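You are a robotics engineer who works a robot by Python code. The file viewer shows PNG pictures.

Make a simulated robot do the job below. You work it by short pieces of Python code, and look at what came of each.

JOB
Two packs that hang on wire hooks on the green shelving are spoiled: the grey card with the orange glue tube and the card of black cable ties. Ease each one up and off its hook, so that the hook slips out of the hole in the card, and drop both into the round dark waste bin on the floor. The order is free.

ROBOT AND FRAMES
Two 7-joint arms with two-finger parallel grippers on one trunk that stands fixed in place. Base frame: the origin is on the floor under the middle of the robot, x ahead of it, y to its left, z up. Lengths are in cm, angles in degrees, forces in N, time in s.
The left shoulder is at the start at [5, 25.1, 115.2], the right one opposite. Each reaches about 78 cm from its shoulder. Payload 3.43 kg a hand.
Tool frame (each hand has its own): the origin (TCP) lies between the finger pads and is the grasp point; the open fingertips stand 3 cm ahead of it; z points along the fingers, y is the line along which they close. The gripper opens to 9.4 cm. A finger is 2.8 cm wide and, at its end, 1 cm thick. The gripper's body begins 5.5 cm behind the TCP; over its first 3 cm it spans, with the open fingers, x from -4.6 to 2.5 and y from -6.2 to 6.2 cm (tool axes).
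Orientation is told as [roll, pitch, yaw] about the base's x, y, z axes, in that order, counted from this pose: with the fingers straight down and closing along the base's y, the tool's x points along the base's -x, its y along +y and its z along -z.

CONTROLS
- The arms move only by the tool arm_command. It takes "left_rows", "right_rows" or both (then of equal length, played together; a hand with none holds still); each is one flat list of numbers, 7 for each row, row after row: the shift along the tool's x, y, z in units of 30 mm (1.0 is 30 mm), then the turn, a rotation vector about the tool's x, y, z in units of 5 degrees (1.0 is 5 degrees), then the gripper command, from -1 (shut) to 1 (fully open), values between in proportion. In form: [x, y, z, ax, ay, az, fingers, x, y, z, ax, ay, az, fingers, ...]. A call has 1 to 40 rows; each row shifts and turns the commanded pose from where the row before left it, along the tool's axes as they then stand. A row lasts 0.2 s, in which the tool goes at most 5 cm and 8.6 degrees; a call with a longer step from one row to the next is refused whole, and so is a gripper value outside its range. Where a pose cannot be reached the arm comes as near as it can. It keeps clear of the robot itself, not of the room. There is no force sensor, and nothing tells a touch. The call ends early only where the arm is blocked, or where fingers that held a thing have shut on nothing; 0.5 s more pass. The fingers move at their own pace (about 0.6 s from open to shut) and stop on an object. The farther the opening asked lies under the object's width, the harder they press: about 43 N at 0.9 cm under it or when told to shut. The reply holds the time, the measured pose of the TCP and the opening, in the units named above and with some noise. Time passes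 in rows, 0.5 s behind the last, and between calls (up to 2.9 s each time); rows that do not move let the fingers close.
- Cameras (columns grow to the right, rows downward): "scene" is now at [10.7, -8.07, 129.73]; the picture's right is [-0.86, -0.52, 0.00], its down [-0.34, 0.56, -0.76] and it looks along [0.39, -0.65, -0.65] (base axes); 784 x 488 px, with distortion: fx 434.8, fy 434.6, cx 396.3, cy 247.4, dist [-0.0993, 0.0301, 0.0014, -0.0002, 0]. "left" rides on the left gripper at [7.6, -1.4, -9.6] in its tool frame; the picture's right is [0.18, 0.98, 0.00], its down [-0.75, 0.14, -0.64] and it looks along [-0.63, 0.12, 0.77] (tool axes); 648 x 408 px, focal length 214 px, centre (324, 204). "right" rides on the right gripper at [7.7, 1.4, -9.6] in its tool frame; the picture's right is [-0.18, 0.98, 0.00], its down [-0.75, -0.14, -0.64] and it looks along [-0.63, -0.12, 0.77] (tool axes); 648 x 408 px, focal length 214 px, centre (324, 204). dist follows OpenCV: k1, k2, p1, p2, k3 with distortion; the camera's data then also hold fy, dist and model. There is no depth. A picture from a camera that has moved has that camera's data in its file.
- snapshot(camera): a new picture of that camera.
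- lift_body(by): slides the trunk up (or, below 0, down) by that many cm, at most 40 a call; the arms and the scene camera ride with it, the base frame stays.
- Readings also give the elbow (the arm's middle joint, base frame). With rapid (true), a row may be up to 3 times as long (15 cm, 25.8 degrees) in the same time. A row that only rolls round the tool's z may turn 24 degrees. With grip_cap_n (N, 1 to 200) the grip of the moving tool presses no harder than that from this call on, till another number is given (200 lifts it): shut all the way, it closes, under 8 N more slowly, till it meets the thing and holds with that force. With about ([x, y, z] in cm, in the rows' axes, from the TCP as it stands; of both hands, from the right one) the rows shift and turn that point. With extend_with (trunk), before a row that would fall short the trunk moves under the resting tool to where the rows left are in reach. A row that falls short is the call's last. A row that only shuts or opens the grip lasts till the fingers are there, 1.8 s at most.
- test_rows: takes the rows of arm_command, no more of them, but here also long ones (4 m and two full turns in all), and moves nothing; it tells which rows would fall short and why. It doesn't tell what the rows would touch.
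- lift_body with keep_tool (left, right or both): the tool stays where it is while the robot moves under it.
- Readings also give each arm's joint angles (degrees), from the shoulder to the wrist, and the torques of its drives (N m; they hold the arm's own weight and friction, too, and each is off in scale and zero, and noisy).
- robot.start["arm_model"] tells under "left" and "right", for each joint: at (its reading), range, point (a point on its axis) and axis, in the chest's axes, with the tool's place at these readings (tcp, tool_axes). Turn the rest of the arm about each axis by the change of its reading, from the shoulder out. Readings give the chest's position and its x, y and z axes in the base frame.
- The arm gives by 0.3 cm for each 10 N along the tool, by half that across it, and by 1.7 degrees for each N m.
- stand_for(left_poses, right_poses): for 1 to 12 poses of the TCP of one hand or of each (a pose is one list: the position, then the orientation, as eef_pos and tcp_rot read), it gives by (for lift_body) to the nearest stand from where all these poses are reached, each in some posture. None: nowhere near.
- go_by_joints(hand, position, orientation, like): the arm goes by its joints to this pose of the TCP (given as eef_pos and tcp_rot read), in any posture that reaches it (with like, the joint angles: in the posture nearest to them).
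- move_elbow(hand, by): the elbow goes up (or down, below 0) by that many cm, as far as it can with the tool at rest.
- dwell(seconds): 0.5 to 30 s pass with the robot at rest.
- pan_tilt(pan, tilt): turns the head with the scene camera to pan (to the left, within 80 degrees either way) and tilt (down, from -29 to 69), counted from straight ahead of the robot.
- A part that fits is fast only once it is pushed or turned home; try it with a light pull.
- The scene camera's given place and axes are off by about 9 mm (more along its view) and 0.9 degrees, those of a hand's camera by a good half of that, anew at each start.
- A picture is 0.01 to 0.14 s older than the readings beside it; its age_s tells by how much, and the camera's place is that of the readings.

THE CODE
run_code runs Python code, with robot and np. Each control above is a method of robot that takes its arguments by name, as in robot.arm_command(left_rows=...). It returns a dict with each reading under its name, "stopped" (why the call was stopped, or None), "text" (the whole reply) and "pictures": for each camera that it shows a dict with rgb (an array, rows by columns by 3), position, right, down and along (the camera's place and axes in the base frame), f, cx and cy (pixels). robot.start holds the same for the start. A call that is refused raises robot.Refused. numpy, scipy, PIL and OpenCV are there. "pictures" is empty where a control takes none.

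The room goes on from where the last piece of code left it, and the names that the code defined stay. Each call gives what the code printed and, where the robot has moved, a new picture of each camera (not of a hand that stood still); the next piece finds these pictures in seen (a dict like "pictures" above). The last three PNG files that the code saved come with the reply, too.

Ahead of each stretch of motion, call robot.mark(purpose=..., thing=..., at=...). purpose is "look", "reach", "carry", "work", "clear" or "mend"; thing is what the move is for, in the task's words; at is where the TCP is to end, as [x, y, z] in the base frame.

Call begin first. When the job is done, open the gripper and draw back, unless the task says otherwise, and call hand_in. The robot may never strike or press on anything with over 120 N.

Request:
begin()

```text
The code runs in /workdir/runs/start0.
time: 0.0
left_eef_pos: [48.63, 36.23, 118.45]
left_tcp_rot: [-0.1, 0.0, 0.0]
left_opening: 9.4
left_joint angles: [116.4, 47.3, -88.9, 70.2, -79.3, 115.2, -154.5]
left_joint torques: [17.27, -3.69, 5.3, 0.41, 0.01, -0.02, 0.13]
left_elbow: [24.23, 45.53, 124.92]
right_eef_pos: [35.61, -42.99, 121.98]
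right_tcp_rot: [0.0, 0.0, -0.1]
right_opening: 9.39
right_joint angles: [114.8, -18.0, 70.0, 91.0, 63.2, 115.2, 96.6]
right_joint torques: [15.42, -1.4, -4.97, -0.17, -0.02, -0.13, 0.09]
right_elbow: [31.13, -17.58, 128.11]
trunk travel left (down, up): [-36.8, 6.4]
chest position: [0.0, 0.06, 115.16]
chest axes: [[1.0, -0.0004, 0.0], [0.0004, 1.0, 0.0], [0.0, 0.0, 1.0]]
head pan, tilt: [-59.0, 40.7]
at 0 s; pictures: scene, right, left
```

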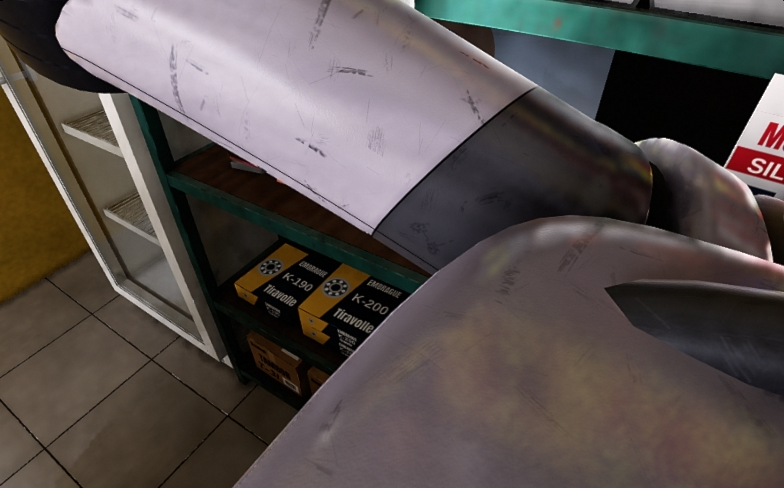

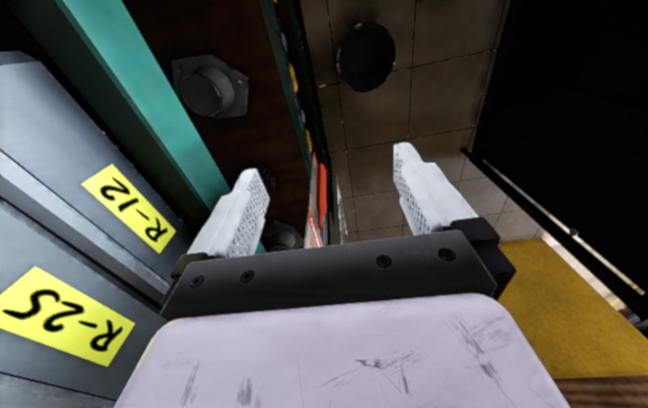

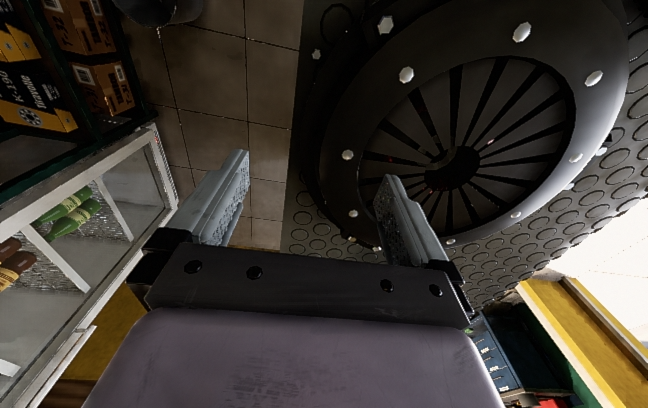

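```python
import json
s=robot.start
for k,v in s.items():
    if k=='pictures':
        for c,p in v.items():
            print(c,{kk:(vv if kk!='rgb' else vv.shape) for kk,vv in p.items()})
    else: print(k,v)
print([m for m in dir(robot) if not m.startswith('_')])
```

```text
stopped None
text time: 0.0
left_eef_pos: [48.63, 36.23, 118.45]
left_tcp_rot: [-0.1, 0.0, 0.0]
left_opening: 9.4
left_joint angles: [116.4, 47.3, -88.9, 70.2, -79.3, 115.2, -154.5]
left_joint torques: [17.27, -3.69, 5.3, 0.41, 0.01, -0.02, 0.13]
left_elbow: [24.23, 45.53, 124.92]
right_eef_pos: [35.61, -42.99, 121.98]
right_tcp_rot: [0.0, 0.0, -0.1]
right_opening: 9.39
right_joint angles: [114.8, -18.0, 70.0, 91.0, 63.2, 115.2, 96.6]
right_joint torques: [15.42, -1.4, -4.97, -0.17, -0.02, -0.13, 0.09]
right_elbow: [31.13, -17.58, 128.11]
trunk travel left (down, up): [-36.8, 6.4]
chest position: [0.0, 0.06, 115.16]
chest axes: [[1.0, -0.0004, 0.0], [0.0004, 1.0, 0.0], [0.0, 0.0, 1.0]]
head pan, tilt: [-59.0, 40.7]
time 0.0
left_eef_pos [48.63, 36.23, 118.45]
left_tcp_rot [-0.1, 0.0, 0.0]
left_opening 9.4
left_joint angles [116.4, 47.3, -88.9, 70.2, -79.3, 115.2, -154.5]
left_joint torques [17.27, -3.69, 5.3, 0.41, 0.01, -0.02, 0.13]
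left_elbow [24.23, 45.53, 124.92]
right_eef_pos [35.61, -42.99, 121.98]
right_tcp_rot [0.0, 0.0, -0.1]
right_opening 9.39
right_joint angles [114.8, -18.0, 70.0, 91.0, 63.2, 115.2, 96.6]
right_joint torques [15.42, -1.4, -4.97, -0.17, -0.02, -0.13, 0.09]
right_elbow [31.13, -17.58, 128.11]
trunk travel left (down, up) [-36.8, 6.4]
chest position [0.0, 0.06, 115.16]
chest axes [[1.0, -0.0004, 0.0], [0.0004, 1.0, 0.0], [0.0, 0.0, 1.0]]
head pan, tilt [-59.0, 40.7]
scene {'position': array([ 10.7 ,  -8.07, 129.73]), 'right': array([-0.857 , -0.5154,  0.    ]), 'down': array([-0.3361,  0.5588, -0.7581]), 'along': array([ 0.3907, -0.6497, -0.6521]), 'f': 434.8, 'cx': 396.3, 'cy': 247.4, 'fy': 434.6, 'dist': array([-0.0993,  0.0301,  0.0014, -0.0002,  0.    ]), 'model': 'radial', 'age_s': 0.026, 'rgb': (488, 784, 3)}
right {'position': array([ 27.98, -41.63, 131.9 ]), 'right': array([ 0.1847,  0.9828, -0.0022]), 'down': array([ 0.7539, -0.1403,  0.6418]), 'along': array([ 0.6305, -0.1201, -0.7668]), 'f': 214.4, 'cx': 324.0, 'cy': 204.0, 'age_s': 0.021, 'rgb': (408, 648, 3)}
left {'position': array([ 40.89,  34.83, 128.09]), 'right': array([-1.841e-01,  9.829e-01,  1.000e-04]), 'down': array([0.7537, 0.1411, 0.6418]), 'along': array([ 0.6309,  0.1182, -0.7668]), 'f': 214.4, 'cx': 324.0, 'cy': 204.0, 'age_s': 0.015, 'rgb': (408, 648, 3)}
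arm_model {'left': {'at': [116.41, 47.3, -88.94, 70.23, -79.32, 115.16, -154.5], 'range': [[-66.0, 170.0], [-23.0, 147.0], [-147.0, 147.0], [2.0, 144.0], [-164.0, 164.0], [-115.0, 115.0], [-172.0, 172.0]], 'point': [[5.0, 18.67, 0.0], [5.0, 25.11, 0.0], [10.42, 31.68, 2.69], [24.38, 45.63, 9.67], [32.61, 43.88, 13.92], [48.61, 36.25, 22.25], [48.61, 36.25, 16.75]], 'axis': [[0.0, -1.0, 0.0], [-0.4449, 0.0, 0.8956], [-0.6074, -0.7349, -0.3017], [0.4569, -0.0125, -0.8894], [-0.817, 0.3895, -0.4252], [0.4303, 0.9027, 0.0], [0.0, 0.0, 1.0]], 'slides': [False, False, False, False, False, False, False], 'tcp': [48.61, 36.25, 3.25], 'tool_axes': [[-1.0, -0.0002, 0.0], [-0.0002, 1.0, 0.0], [0.0, 0.0, -1.0]]}, 'right': {'at': [114.85, -17.97, 69.98, 91.04, 63.24, 115.16, 96.6], 'range': [[-66.0, 170.0], [-23.0, 147.0], [-147.0, 147.0], [2.0, 144.0], [-164.0, 164.0], [-115.0, 115.0], [-172.0, 172.0]], 'point': [[5.0, -18.67, 0.0], [5.0, -25.11, 0.0], [12.71, -22.36, 3.57], [30.93, -17.72, 12.76], [33.61, -25.42, 17.49], [35.64, -43.03, 25.82], [35.64, -43.03, 20.32]], 'axis': [[0.0, -1.0, 0.0], [0.4202, 0.0, -0.9074], [0.8632, 0.3086, 0.3997], [0.4907, -0.3257, -0.8082], [0.1036, -0.8991, 0.4252], [0.9934, 0.1145, -0.0001], [-0.0001, -0.0001, -1.0]], 'slides': [False, False, False, False, False, False, False], 'tcp': [35.64, -43.03, 6.82], 'tool_axes': [[-1.0, 0.0005, 0.0001], [0.0005, 1.0, -0.0001], [-0.0001, -0.0001, -1.0]]}}
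['Refused', 'start']
at 0 s; pictures: none, as the robot has not moved
```

```python
from PIL import Image
import cv2
def save(p,name,scale=2,crop=None,gamma=1.0):
    a=p['rgb'] if isinstance(p,dict) else p
    if crop: a=a[crop[1]:crop[3],crop[0]:crop[2]]
    if gamma!=1: a=(255*(a/255.)**gamma).astype(np.uint8)
    Image.fromarray(a).resize((int(a.shape[1]*scale),int(a.shape[0]*scale)),Image.BICUBIC).save(name)
P0=robot.start['pictures']
save(P0['right'],'r0.png',2,gamma=0.6)
robot.mark(purpose='look',thing='packs on the green shelving',at=[35.61,-42.99,121.98])
r=robot.pan_tilt(pan=-80,tilt=20)
print(r['text'])
S1=r['pictures']
print(S1.keys())
```

```text
time: 1.2
left_eef_pos: [48.62, 36.26, 118.45]
left_tcp_rot: [-0.1, 0.0, 0.0]
left_opening: 9.4
left_joint angles: [116.4, 47.3, -88.9, 70.2, -79.3, 115.2, -154.5]
left_joint torques: [16.88, -3.67, 5.24, 0.43, -0.02, -0.03, 0.08]
left_elbow: [24.23, 45.53, 124.92]
right_eef_pos: [35.62, -42.98, 121.98]
right_tcp_rot: [0.0, 0.0, 0.0]
right_opening: 9.39
right_joint angles: [114.8, -18.0, 70.0, 91.0, 63.2, 115.2, 96.6]
right_joint torques: [15.63, -0.78, -4.9, 0.1, -0.03, -0.13, 0.06]
right_elbow: [31.13, -17.58, 128.11]
trunk travel left (down, up): [-36.8, 6.4]
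chest position: [0.0, 0.06, 115.16]
chest axes: [[1.0, 0.0, 0.0], [0.0, 1.0, 0.0], [0.0, 0.0, 1.0]]
head pan, tilt: [-80.1, 20.0]
dict_keys([])
at 1 s; pictures: scene, r0.png
```

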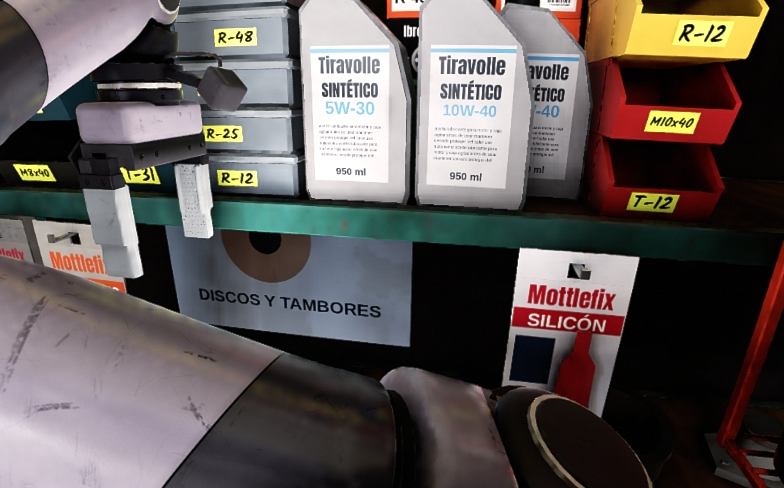

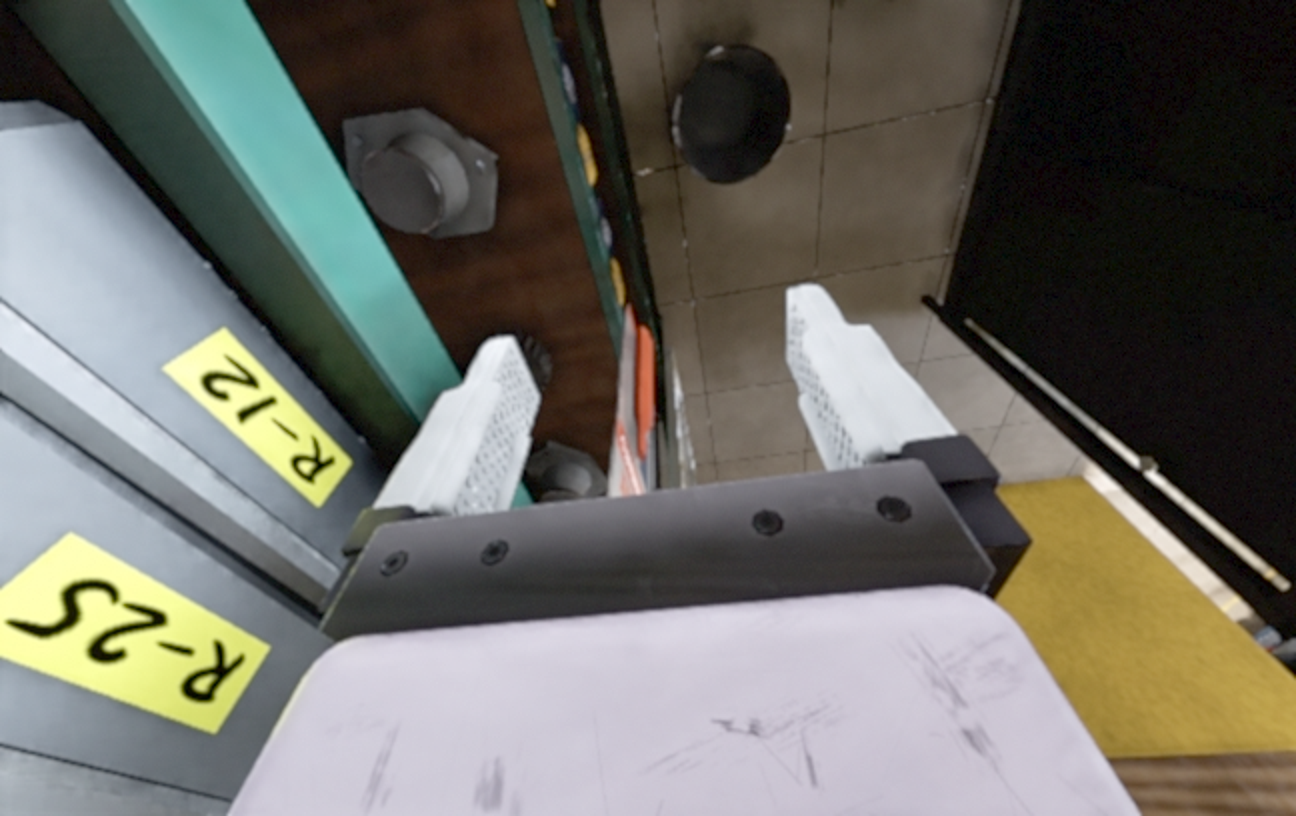

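```python
H={}
H['a']=seen['scene']
r=robot.pan_tilt(pan=-45,tilt=15)
H['b']=robot.snapshot(camera='scene')['pictures']['scene']
save(H['b'],'b.png',1.5,gamma=0.8)
r=robot.pan_tilt(pan=-10,tilt=55)
H['c']=robot.snapshot(camera='scene')['pictures']['scene']
save(H['c'],'c.png',1.5,gamma=0.6)
```

```text
at 4 s; pictures: scene, b.png, c.png
```

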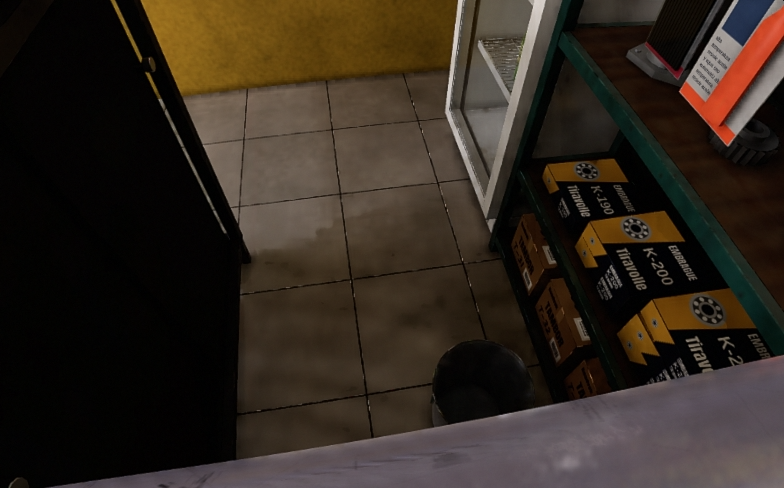

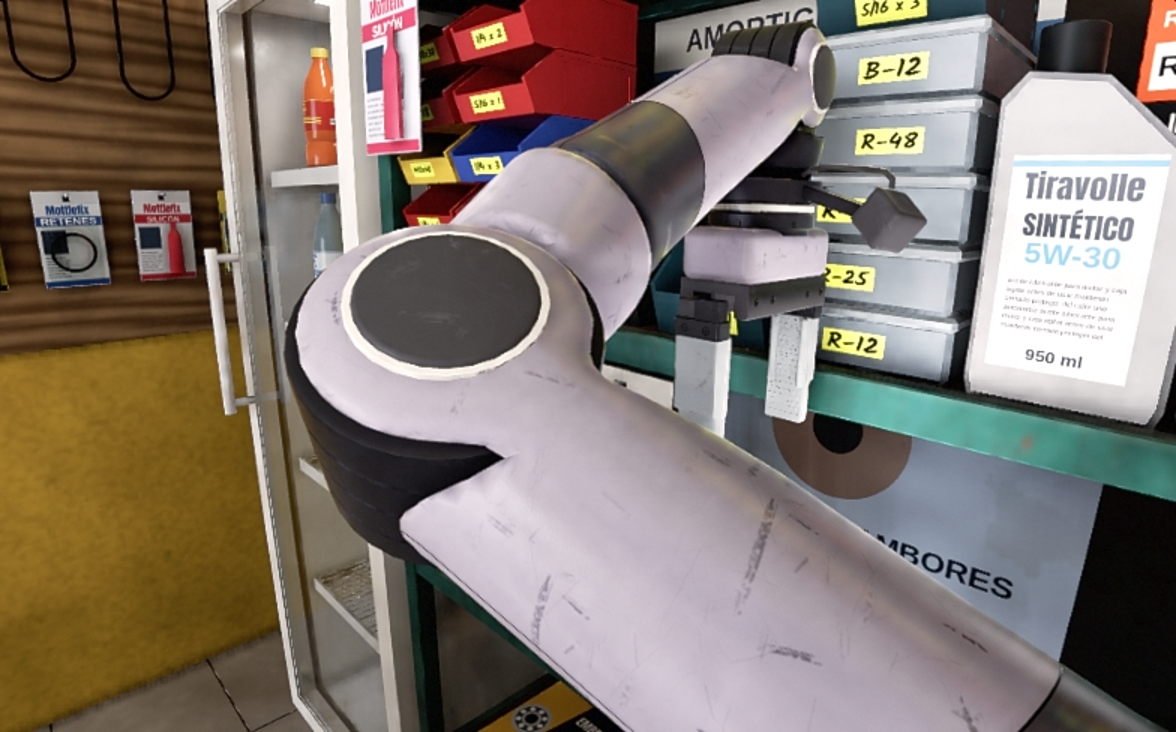

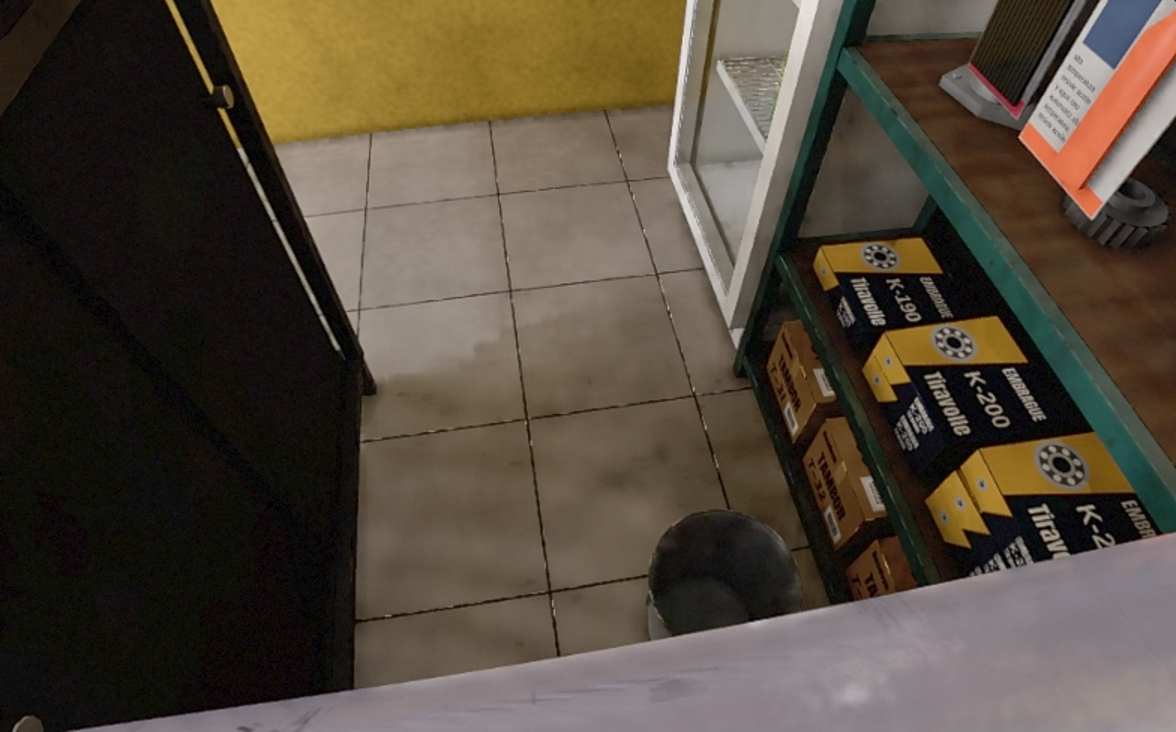

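```python
def ray(p,u,v):
    x=(u-p['cx'])/p['f']; y=(v-p['cy'])/p.get('fy',p['f'])
    if 'dist' in p:
        K=np.array([[p['f'],0,p['cx']],[0,p['fy'],p['cy']],[0,0,1]])
        x,y=cv2.undistortPointsIter(np.array([[[u,v]]],float),K,np.array(p['dist']),None,None,(cv2.TERM_CRITERIA_COUNT|cv2.TERM_CRITERIA_EPS,100,1e-9))[0,0]
    d=np.array(p['along'])+x*np.array(p['right'])+y*np.array(p['down'])
    return np.array(p['position'],float),d/np.linalg.norm(d)
def hit(p,u,v,ax,val):
    o,d=ray(p,u,v); return o+d*(val-o[ax])/d[ax]
def proj(p,X):
    X=np.array(X,float)-p['position']
    x,y,z=X@p['right'],X@p['down'],X@p['along']
    x/=z;y/=z
    if 'dist' in p:
        k1,k2,p1,p2,k3=p['dist']; r2=x*x+y*y; f=1+k1*r2+k2*r2*r2+k3*r2**3
        x,y=x*f+2*p1*x*y+p2*(r2+2*x*x), y*f+p1*(r2+2*y*y)+2*p2*x*y
    return np.array([p['cx']+p['f']*x,p['cy']+p.get('fy',p['f'])*y])
def tri(obs):
    A=np.zeros((3,3));b=np.zeros(3)
    R=[ray(*o) for o in obs]
    for o,d in R:
        M=np.eye(3)-np.outer(d,d);A+=M;b+=M@o
    X=np.linalg.solve(A,b)
    return X,[float(np.linalg.norm(np.cross(X-o,d))) for o,d in R]
np.set_printoptions(precision=2,suppress=True)
r=robot.pan_tilt(pan=-55,tilt=-15)
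H['d']=robot.snapshot(camera='scene')['pictures']['scene']
save(H['d'],'d.png',1.5,gamma=0.8)
save(H['a'],'a.png',5,crop=(0,180,200,320))
```

```text
at 6 s; pictures: scene, d.png, a.png
```

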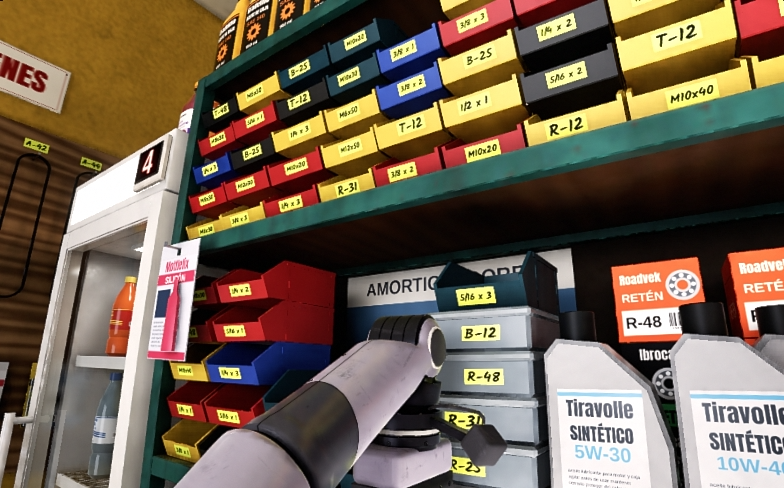

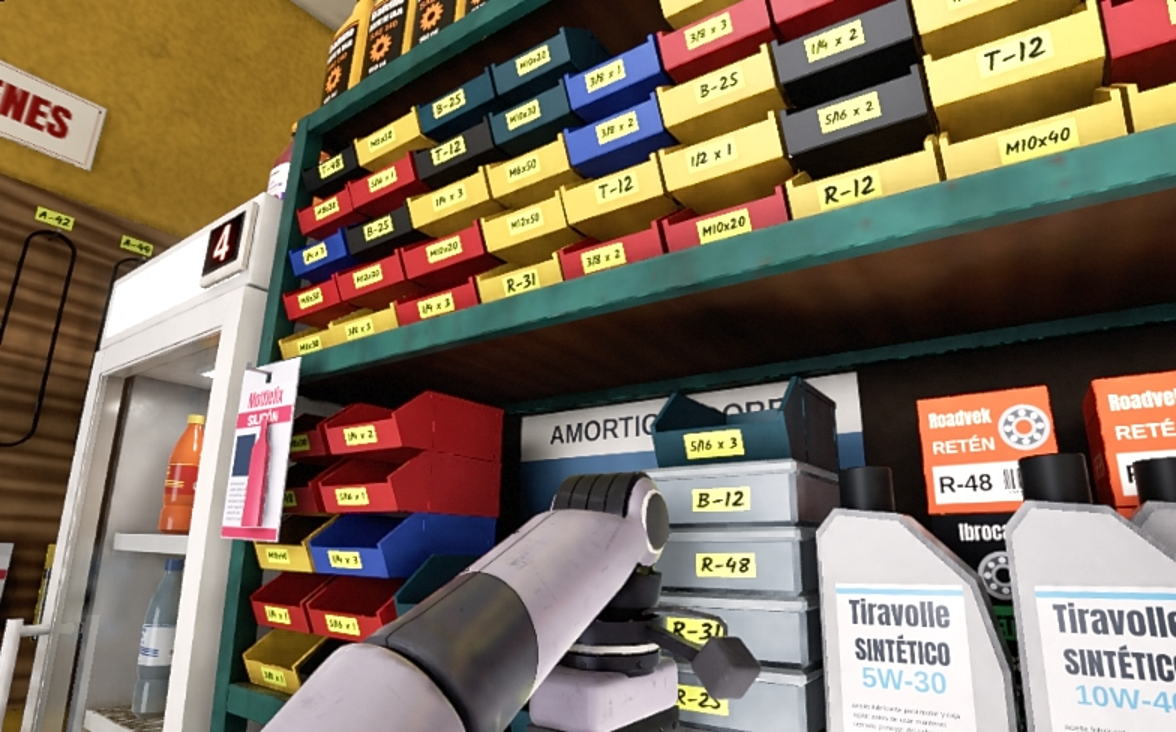

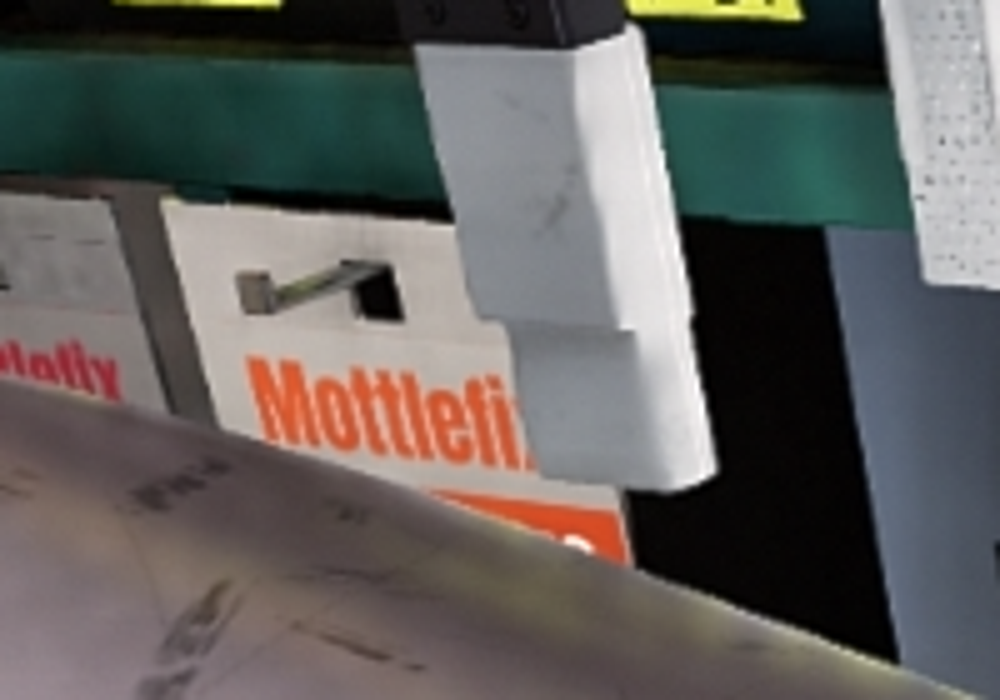

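```python
print(tri([(P0['right'],315,152.5),(H['c'],727,145)]))
X,_=tri([(P0['right'],315,152.5),(H['c'],727,145)])
yc=X[1]
print('far bottom',hit(H['c'],680,91,1,yc))
print('top far',hit(H['a'],32.5,220,1,yc),'hole',hit(H['a'],75,238,1,yc))
print('silicon', [hit(H['a'],u,v,1,yc) for u,v in [(520,248),(639,257),(579,272)]])
print('bin',tri([(P0['right'],367,57),(H['c'],483,386)]))
for z in (20,25,30): print(z,hit(P0['right'],367,57,2,z),hit(H['c'],483,386,2,z),hit(H['c'],433,386,2,z),hit(H['c'],534,386,2,z))
for k in H: print(k,H[k]['position'])
save(P0['left'],'l0.png',2,gamma=0.6)
save(P0['scene'],'s0.png',2,gamma=0.6)
save(P0['right'],'r0.png',6,crop=(270,130,370,260),gamma=0.7)
```

```text
(array([ 45.13, -46.99,  94.58]), [0.717266425368298, 0.7172664253682849])
far bottom [ 54.82 -46.99  94.64]
top far [ 55.65 -46.99 120.62] hole [ 50.16 -46.99 118.77]
silicon [array([  3.11, -46.99, 120.51]), array([ -6.98, -46.99, 120.34]), array([ -2.18, -46.99, 118.61])]
bin (array([ 40.85, -26.66,  27.02]), [0.22721901647207932, 0.22721901647207912])
20 [ 41.94 -25.58  20.  ] [ 42.51 -28.5   20.  ] [ 44.81 -16.21  20.  ] [ 40.07 -41.16  20.  ]
25 [ 41.32 -26.29  25.  ] [ 41.17 -27.24  25.  ] [ 43.36 -15.52  25.  ] [ 38.84 -39.31  25.  ]
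30 [ 40.7  -27.01  30.  ] [ 39.83 -25.98  30.  ] [ 41.91 -14.83  30.  ] [ 37.61 -37.47  30.  ]
a [  7.65 -10.35 133.38]
b [ 13.32  -7.47 134.29]
c [ 13.66  -1.39 127.56]
d [ 11.17  -7.6  139.6 ]
at 6 s; pictures: l0.png, s0.png, r0.png
```

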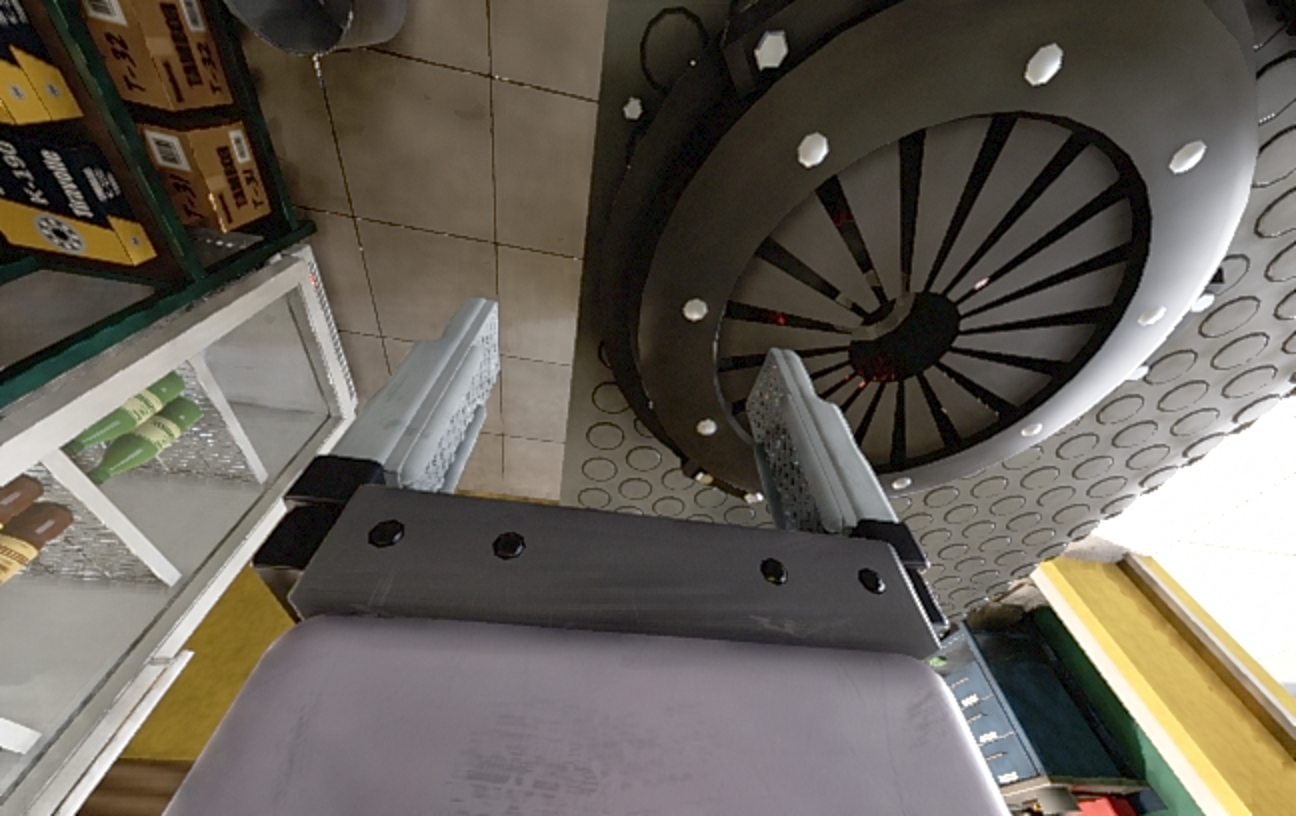

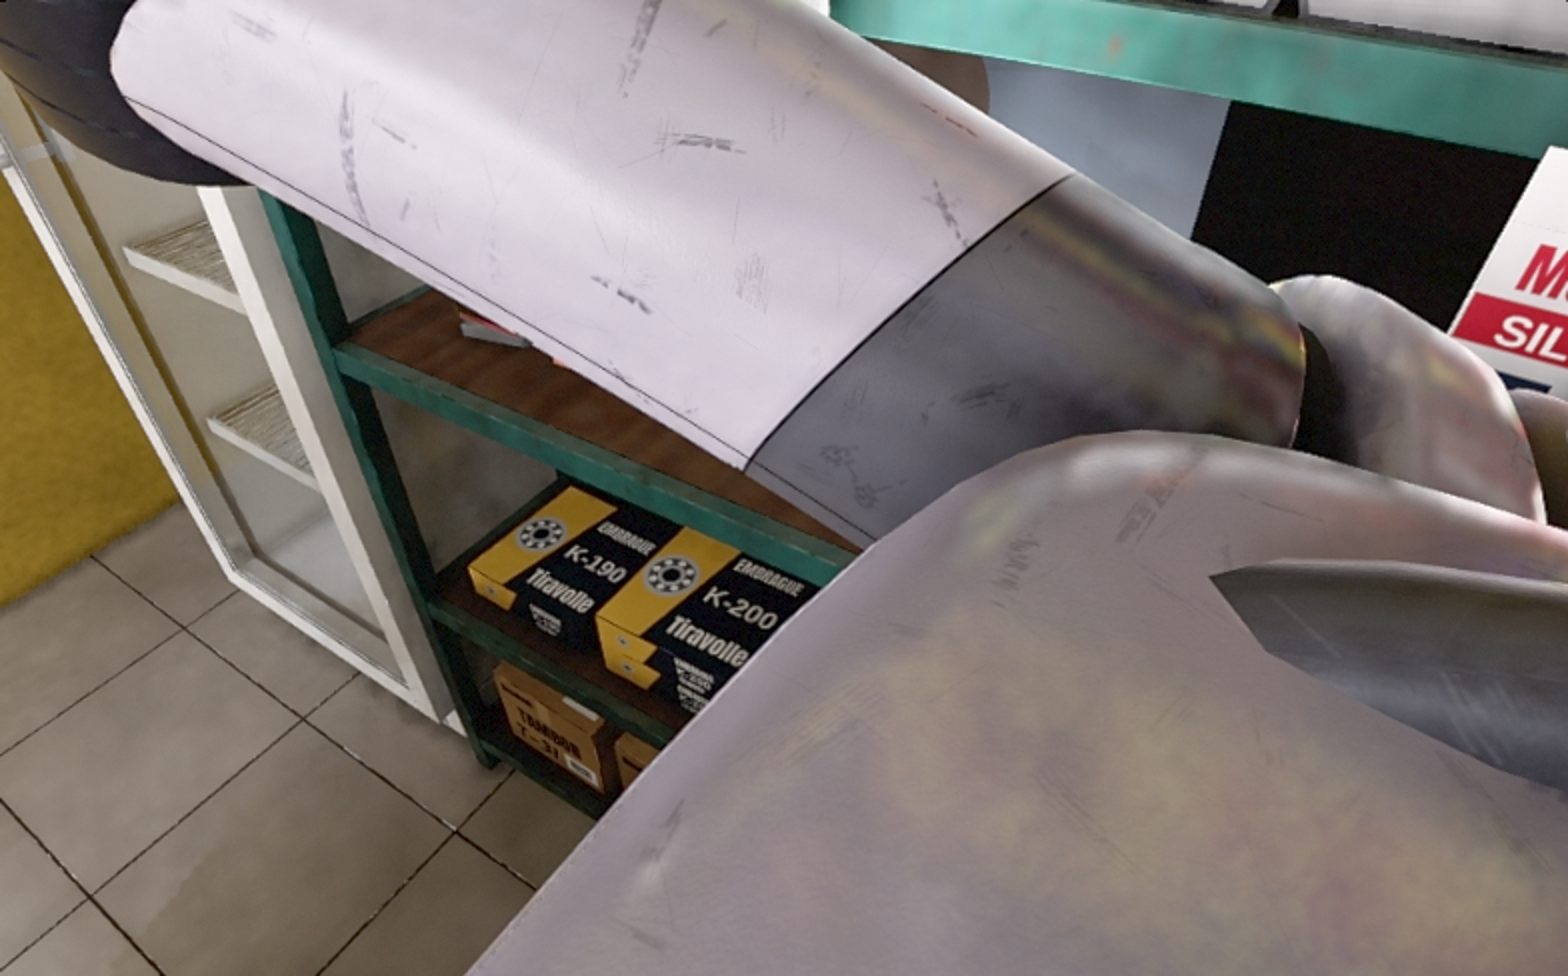

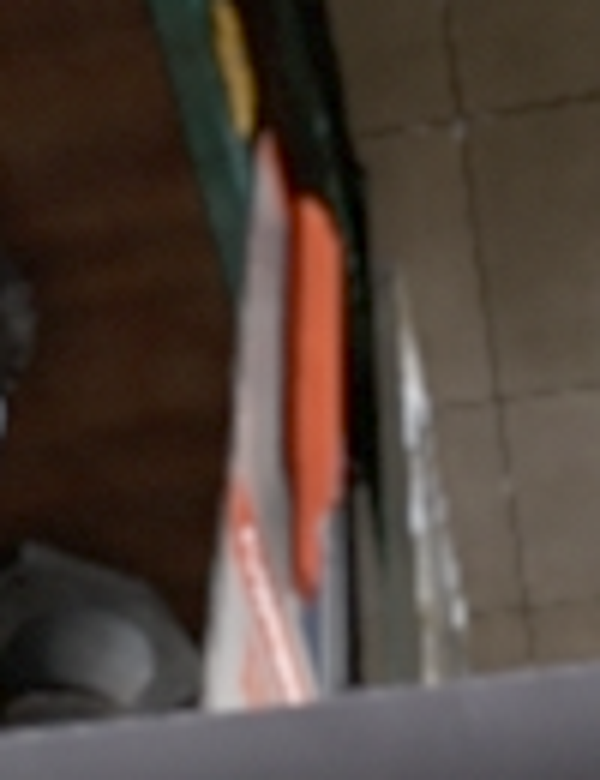

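```python
def tri_yz(obs):
    A=[];b=[]
    for o in obs:
        p,d=ray(*o); n=np.array([d[2],-d[1]]); n/=np.linalg.norm(n); A.append(n); b.append(n@p[1:])
    return np.linalg.lstsq(np.array(A),np.array(b),rcond=None)[0]
for uv in [(61,0),(210,212)]: print('beam top',tri_yz([(P0['right'],*uv),(H['a'],300,204)]))
for uv in [(123,0),(230,190)]: print('beam bot',tri_yz([(P0['right'],*uv),(H['a'],300,235)]))
for uv in [(259,0),(305,170)]: print('lower beam inner top',tri_yz([(P0['right'],*uv),(H['c'],700,190)]))
print('R12 label', tri([(P0['right'],112,163.5),(H['a'],257,187)]))
from scipy.spatial.transform import Rotation as Rot
AM=robot.start['arm_model']['right']
def fk(q,chest=(0,0,115.16),M=AM):
    R=np.eye(3);t=np.zeros(3);pts=[]
    for i in range(7):
        p=np.array(M['point'][i]);a=np.array(M['axis'][i]);a=a/np.linalg.norm(a)
        pts.append(R@p+t+chest)
        Ri=Rot.from_rotvec(a*np.radians(q[i]-M['at'][i])).as_matrix()
        t=t+R@(p-Ri@p);R=R@Ri
    return R@np.array(M['tcp'])+t+chest, R@np.array(M['tool_axes']).T, np.array(pts)
R0=np.diag([-1.,1,-1])
def rpy2R(rpy): return Rot.from_euler('xyz',rpy,degrees=True).as_matrix()@R0
def R2rpy(R): return Rot.from_matrix(R@R0).as_euler('xyz',degrees=True)
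print(fk(AM['at']))
print(fk([0]*7))
save(H['c'],'c.png',6,crop=(610,0,784,170),gamma=0.7)
save(H['a'],'a.png',6,crop=(490,235,650,420))
```

```text
beam top [-49.42 122.92]
beam top [-49.49 122.9 ]
beam bot [-49.76 119.58]
beam bot [-49.94 119.52]
lower beam inner top [-51.64  83.45]
lower beam inner top [-52.02  83.12]
R12 label (array([ 30.45, -52.01, 123.66]), [0.5335433147029454, 0.5335433147029449])
(array([ 35.64, -43.03, 121.98]), array([[-1.,  0., -0.],
       [ 0.,  1., -0.],
       [ 0., -0., -1.]]), array([[  5.  , -18.67, 115.16],
       [  5.  , -25.11, 115.16],
       [ 12.71, -22.36, 118.73],
       [ 30.93, -17.72, 127.92],
       [ 33.61, -25.42, 132.65],
       [ 35.64, -43.03, 140.98],
       [ 35.64, -43.03, 135.48]]))
(array([  5.  , -25.11,  37.6 ]), array([[-1.,  0., -0.],
       [ 0.,  1.,  0.],
       [ 0.,  0., -1.]]), array([[  5.  , -18.67, 115.16],
       [  5.  , -25.11, 115.16],
       [  5.  , -25.12, 106.23],
       [  7.  , -25.12,  85.4 ],
       [  5.  , -25.11,  76.19],
       [  5.  , -25.11,  56.6 ],
       [  5.  , -25.12,  51.1 ]]))
at 6 s; pictures: c.png, a.png
```

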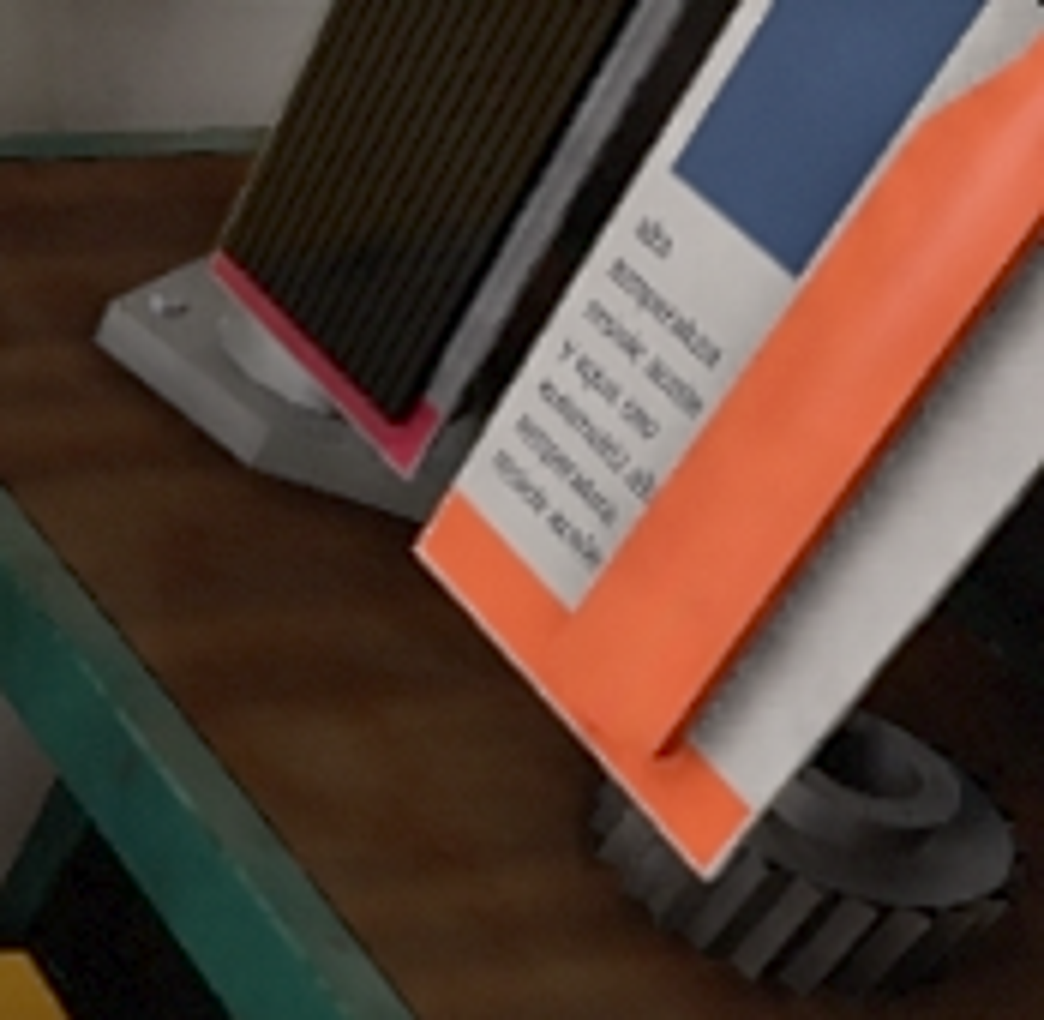

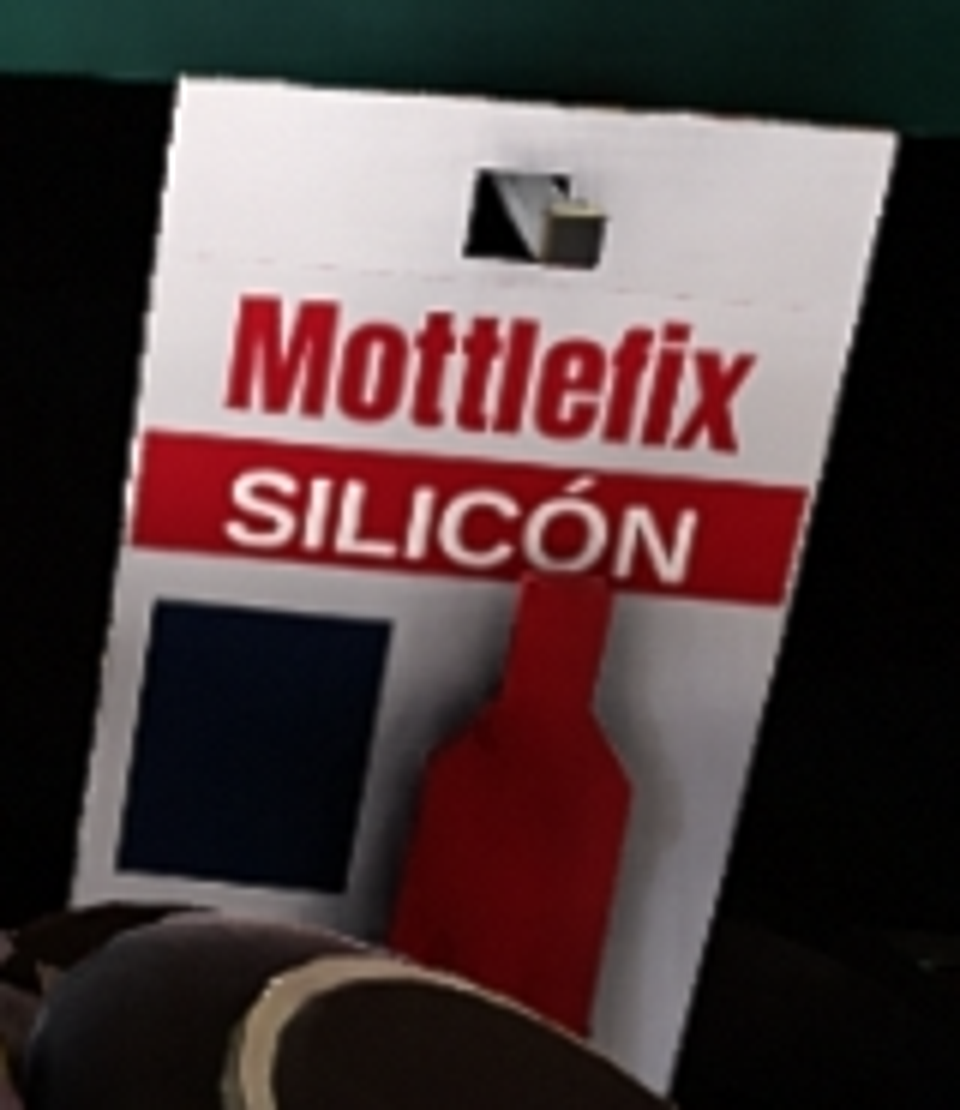

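```python
from scipy.optimize import least_squares
from scipy.spatial.transform import Slerp
from scipy.interpolate import CubicSpline, PchipInterpolator
RNG=np.array(AM['range'])
def ik(pos,R,q0,chest=(0,0,115.16),w=0.002):
    q0=np.clip(np.array(q0,float),RNG[:,0]+.01,RNG[:,1]-.01)
    def f(q):
        p,Rq,_=fk(q,chest)
        return np.r_[p-pos,20*Rot.from_matrix(Rq@R.T).as_rotvec(),w*(q-q0)]
    s=least_squares(f,q0,bounds=(RNG[:,0],RNG[:,1]))
    return s.x,np.linalg.norm(s.fun[:6])
for x in (43,44,45): print(x,hit(P0['right'],314,152,0,x),hit(P0['right'],304,248,0,x),hit(P0['right'],308.5,210,0,x))
print('stripe top near corner',tri([(P0['right'],307,218),(H['a'],124,282)]))
def rows_from(p0,Ra,poses):
    rows=[];p=np.array(p0,float);R=Ra
    for P,Rn,g in poses:
        d=R.T@(np.array(P)-p)/3.0
        rv=np.degrees(Rot.from_matrix(R.T@Rn).as_rotvec())/5
        rows+= [*d,*rv,g]; p=np.array(P,float);R=Rn
    return [float(x) for x in rows]
def path(keys,n,ease=True):
    # keys: (t,pos,rpy,grip)
    t=np.array([k[0] for k in keys],float)
    V=np.array([[*k[1],*k[2],k[3]] for k in keys],float)
    I=PchipInterpolator(t,V)
    s=np.arange(1,n+1)/n
    if ease: s=0.5*s+0.5*(3*s*s-2*s**3)
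    out=[]
    for v in I(t[0]+s*(t[-1]-t[0])): out.append((v[:3],rpy2R(v[3:6]),float(np.clip(v[6],-1,1))))
    return out
p0=np.array([35.61,-42.99,121.98])
keys=[(0,p0,[0,0,0],1),(0.2,[35.6,-37.5,119],[0,-8,0],1),(0.7,[36,-38,106],[0,-62,0],1),(1,[36,-44,104.5],[0,-80,0],1)]
pp=path(keys,20)
q=np.array(AM['at'])
for P,R,g in pp:
    q,e=ik(P,R,q); _,_,pts=fk(q); print(P,q.round(0),round(e,2),'elb',pts[3].round(0),'wr',pts[5].round(0))
t=robot.test_rows(right_rows=rows_from(p0,rpy2R([0,0,0]),pp)); print(t)
```

```text
43 [ 43.   -46.14 100.34] [ 43.   -46.34 119.48] [ 43.   -46.22 114.28]
44 [ 44.   -46.44  98.24] [ 44.   -46.65 118.66] [ 44.   -46.53 113.11]
45 [ 45.   -46.74  96.14] [ 45.   -46.96 117.83] [ 45.   -46.83 111.94]
stripe top near corner (array([ 44.46, -46.73, 114.01]), [0.056558669360691455, 0.056558669360685446])
[ 35.61 -41.94 121.63] [114. -20.  70.  93.  64. 115.  97.] 0.0 elb [ 31. -17. 128.] wr [ 35. -42. 141.]
[ 35.6  -40.61 121.17] [114. -23.  70.  96.  64. 115.  97.] 0.0 elb [ 30. -15. 127.] wr [ 35. -41. 140.]
[ 35.6  -39.18 120.57] [114. -23.  70.  97.  66. 115.  97.] 1.33 elb [ 30. -15. 127.] wr [ 35. -41. 140.]
[ 35.6  -37.99 119.84] [114. -23.  71.  99.  68. 115.  97.] 2.54 elb [ 31. -15. 127.] wr [ 34. -41. 139.]
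[ 35.6  -37.5  118.94] [112. -23.  70. 102.  71. 115.  95.] 3.13 elb [ 31. -15. 126.] wr [ 34. -41. 138.]
[ 35.61 -37.51 117.74] [109. -23.  68. 106.  75. 115.  92.] 3.29 elb [ 31. -15. 125.] wr [ 32. -42. 136.]
[ 35.65 -37.53 116.15] [106. -23.  67. 113.  82. 115.  89.] 3.44 elb [ 32. -15. 124.] wr [ 30. -42. 134.]
[ 35.71 -37.56 114.27] [103. -23.  67. 120.  90. 115.  85.] 3.54 elb [ 32. -15. 122.] wr [ 28. -42. 132.]
[ 35.79 -37.61 112.26] [101. -23.  70. 127.  99. 115.  81.] 3.55 elb [ 32. -15. 121.] wr [ 25. -42. 128.]
[ 35.86 -37.68 110.27] [100. -23.  75. 134. 108. 115.  75.] 3.39 elb [ 33. -15. 121.] wr [ 23. -42. 125.]
[ 35.93 -37.76 108.49] [101. -23.  84. 141. 119. 115.  69.] 2.97 elb [ 33. -15. 121.] wr [ 21. -42. 121.]
[ 35.98 -37.86 107.06] [134. -23. 116. 144. 119.  82.  55.] 1.35 elb [ 26. -15. 134.] wr [ 22. -39. 119.]
[ 36.   -37.97 106.15] [133. -16. 120. 144. 124.  86.  46.] 2.07 elb [ 27. -19. 134.] wr [ 21. -40. 116.]
[ 36.   -38.25 105.67] [133.  -9. 124. 144. 128.  89.  38.] 2.29 elb [ 27. -22. 135.] wr [ 20. -41. 114.]
[ 36.   -38.99 105.28] [132.  -3. 126. 144. 132.  94.  32.] 2.01 elb [ 28. -25. 134.] wr [ 19. -41. 112.]
[ 36.   -40.01 104.96] [130.   1. 127. 144. 134.  99.  27.] 1.39 elb [ 28. -27. 133.] wr [ 19. -42. 111.]
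[ 36.   -41.15 104.73] [129.   4. 128. 144. 136. 102.  25.] 0.62 elb [ 29. -29. 133.] wr [ 18. -42. 110.]
[ 36.   -42.25 104.59] [128.   6. 128. 144. 137. 105.  23.] 0.0 elb [ 29. -30. 132.] wr [ 17. -42. 109.]
[ 36.   -43.22 104.52] [127.   9. 127. 142. 137. 106.  22.] 0.0 elb [ 29. -31. 132.] wr [ 17. -43. 108.]
[ 36.  -44.  104.5] [127.  11. 127. 140. 136. 108.  22.] 0.0 elb [ 29. -32. 131.] wr [ 17. -44. 108.]
{'stopped': None, 'text': "right hand would fall short: row 1, 2, 3, 4, 5, 6, 7, 8, 9, 10, 11, 12, 13 (row 1: the arm would meet the robot's body; short by 0.4 cm and 0.0 degrees; another posture of the arm reaches the last pose; with extend_with the robot looks for a place from which the rows are in reach)", 'right hand would fall short': "row 1, 2, 3, 4, 5, 6, 7, 8, 9, 10, 11, 12, 13 (row 1: the arm would meet the robot's body; short by 0.4 cm and 0.0 degrees; another posture of the arm reaches the last pose; with extend_with the robot looks for a place from which the rows are in reach)", 'pictures': {}}
at 6 s; pictures: scene
```

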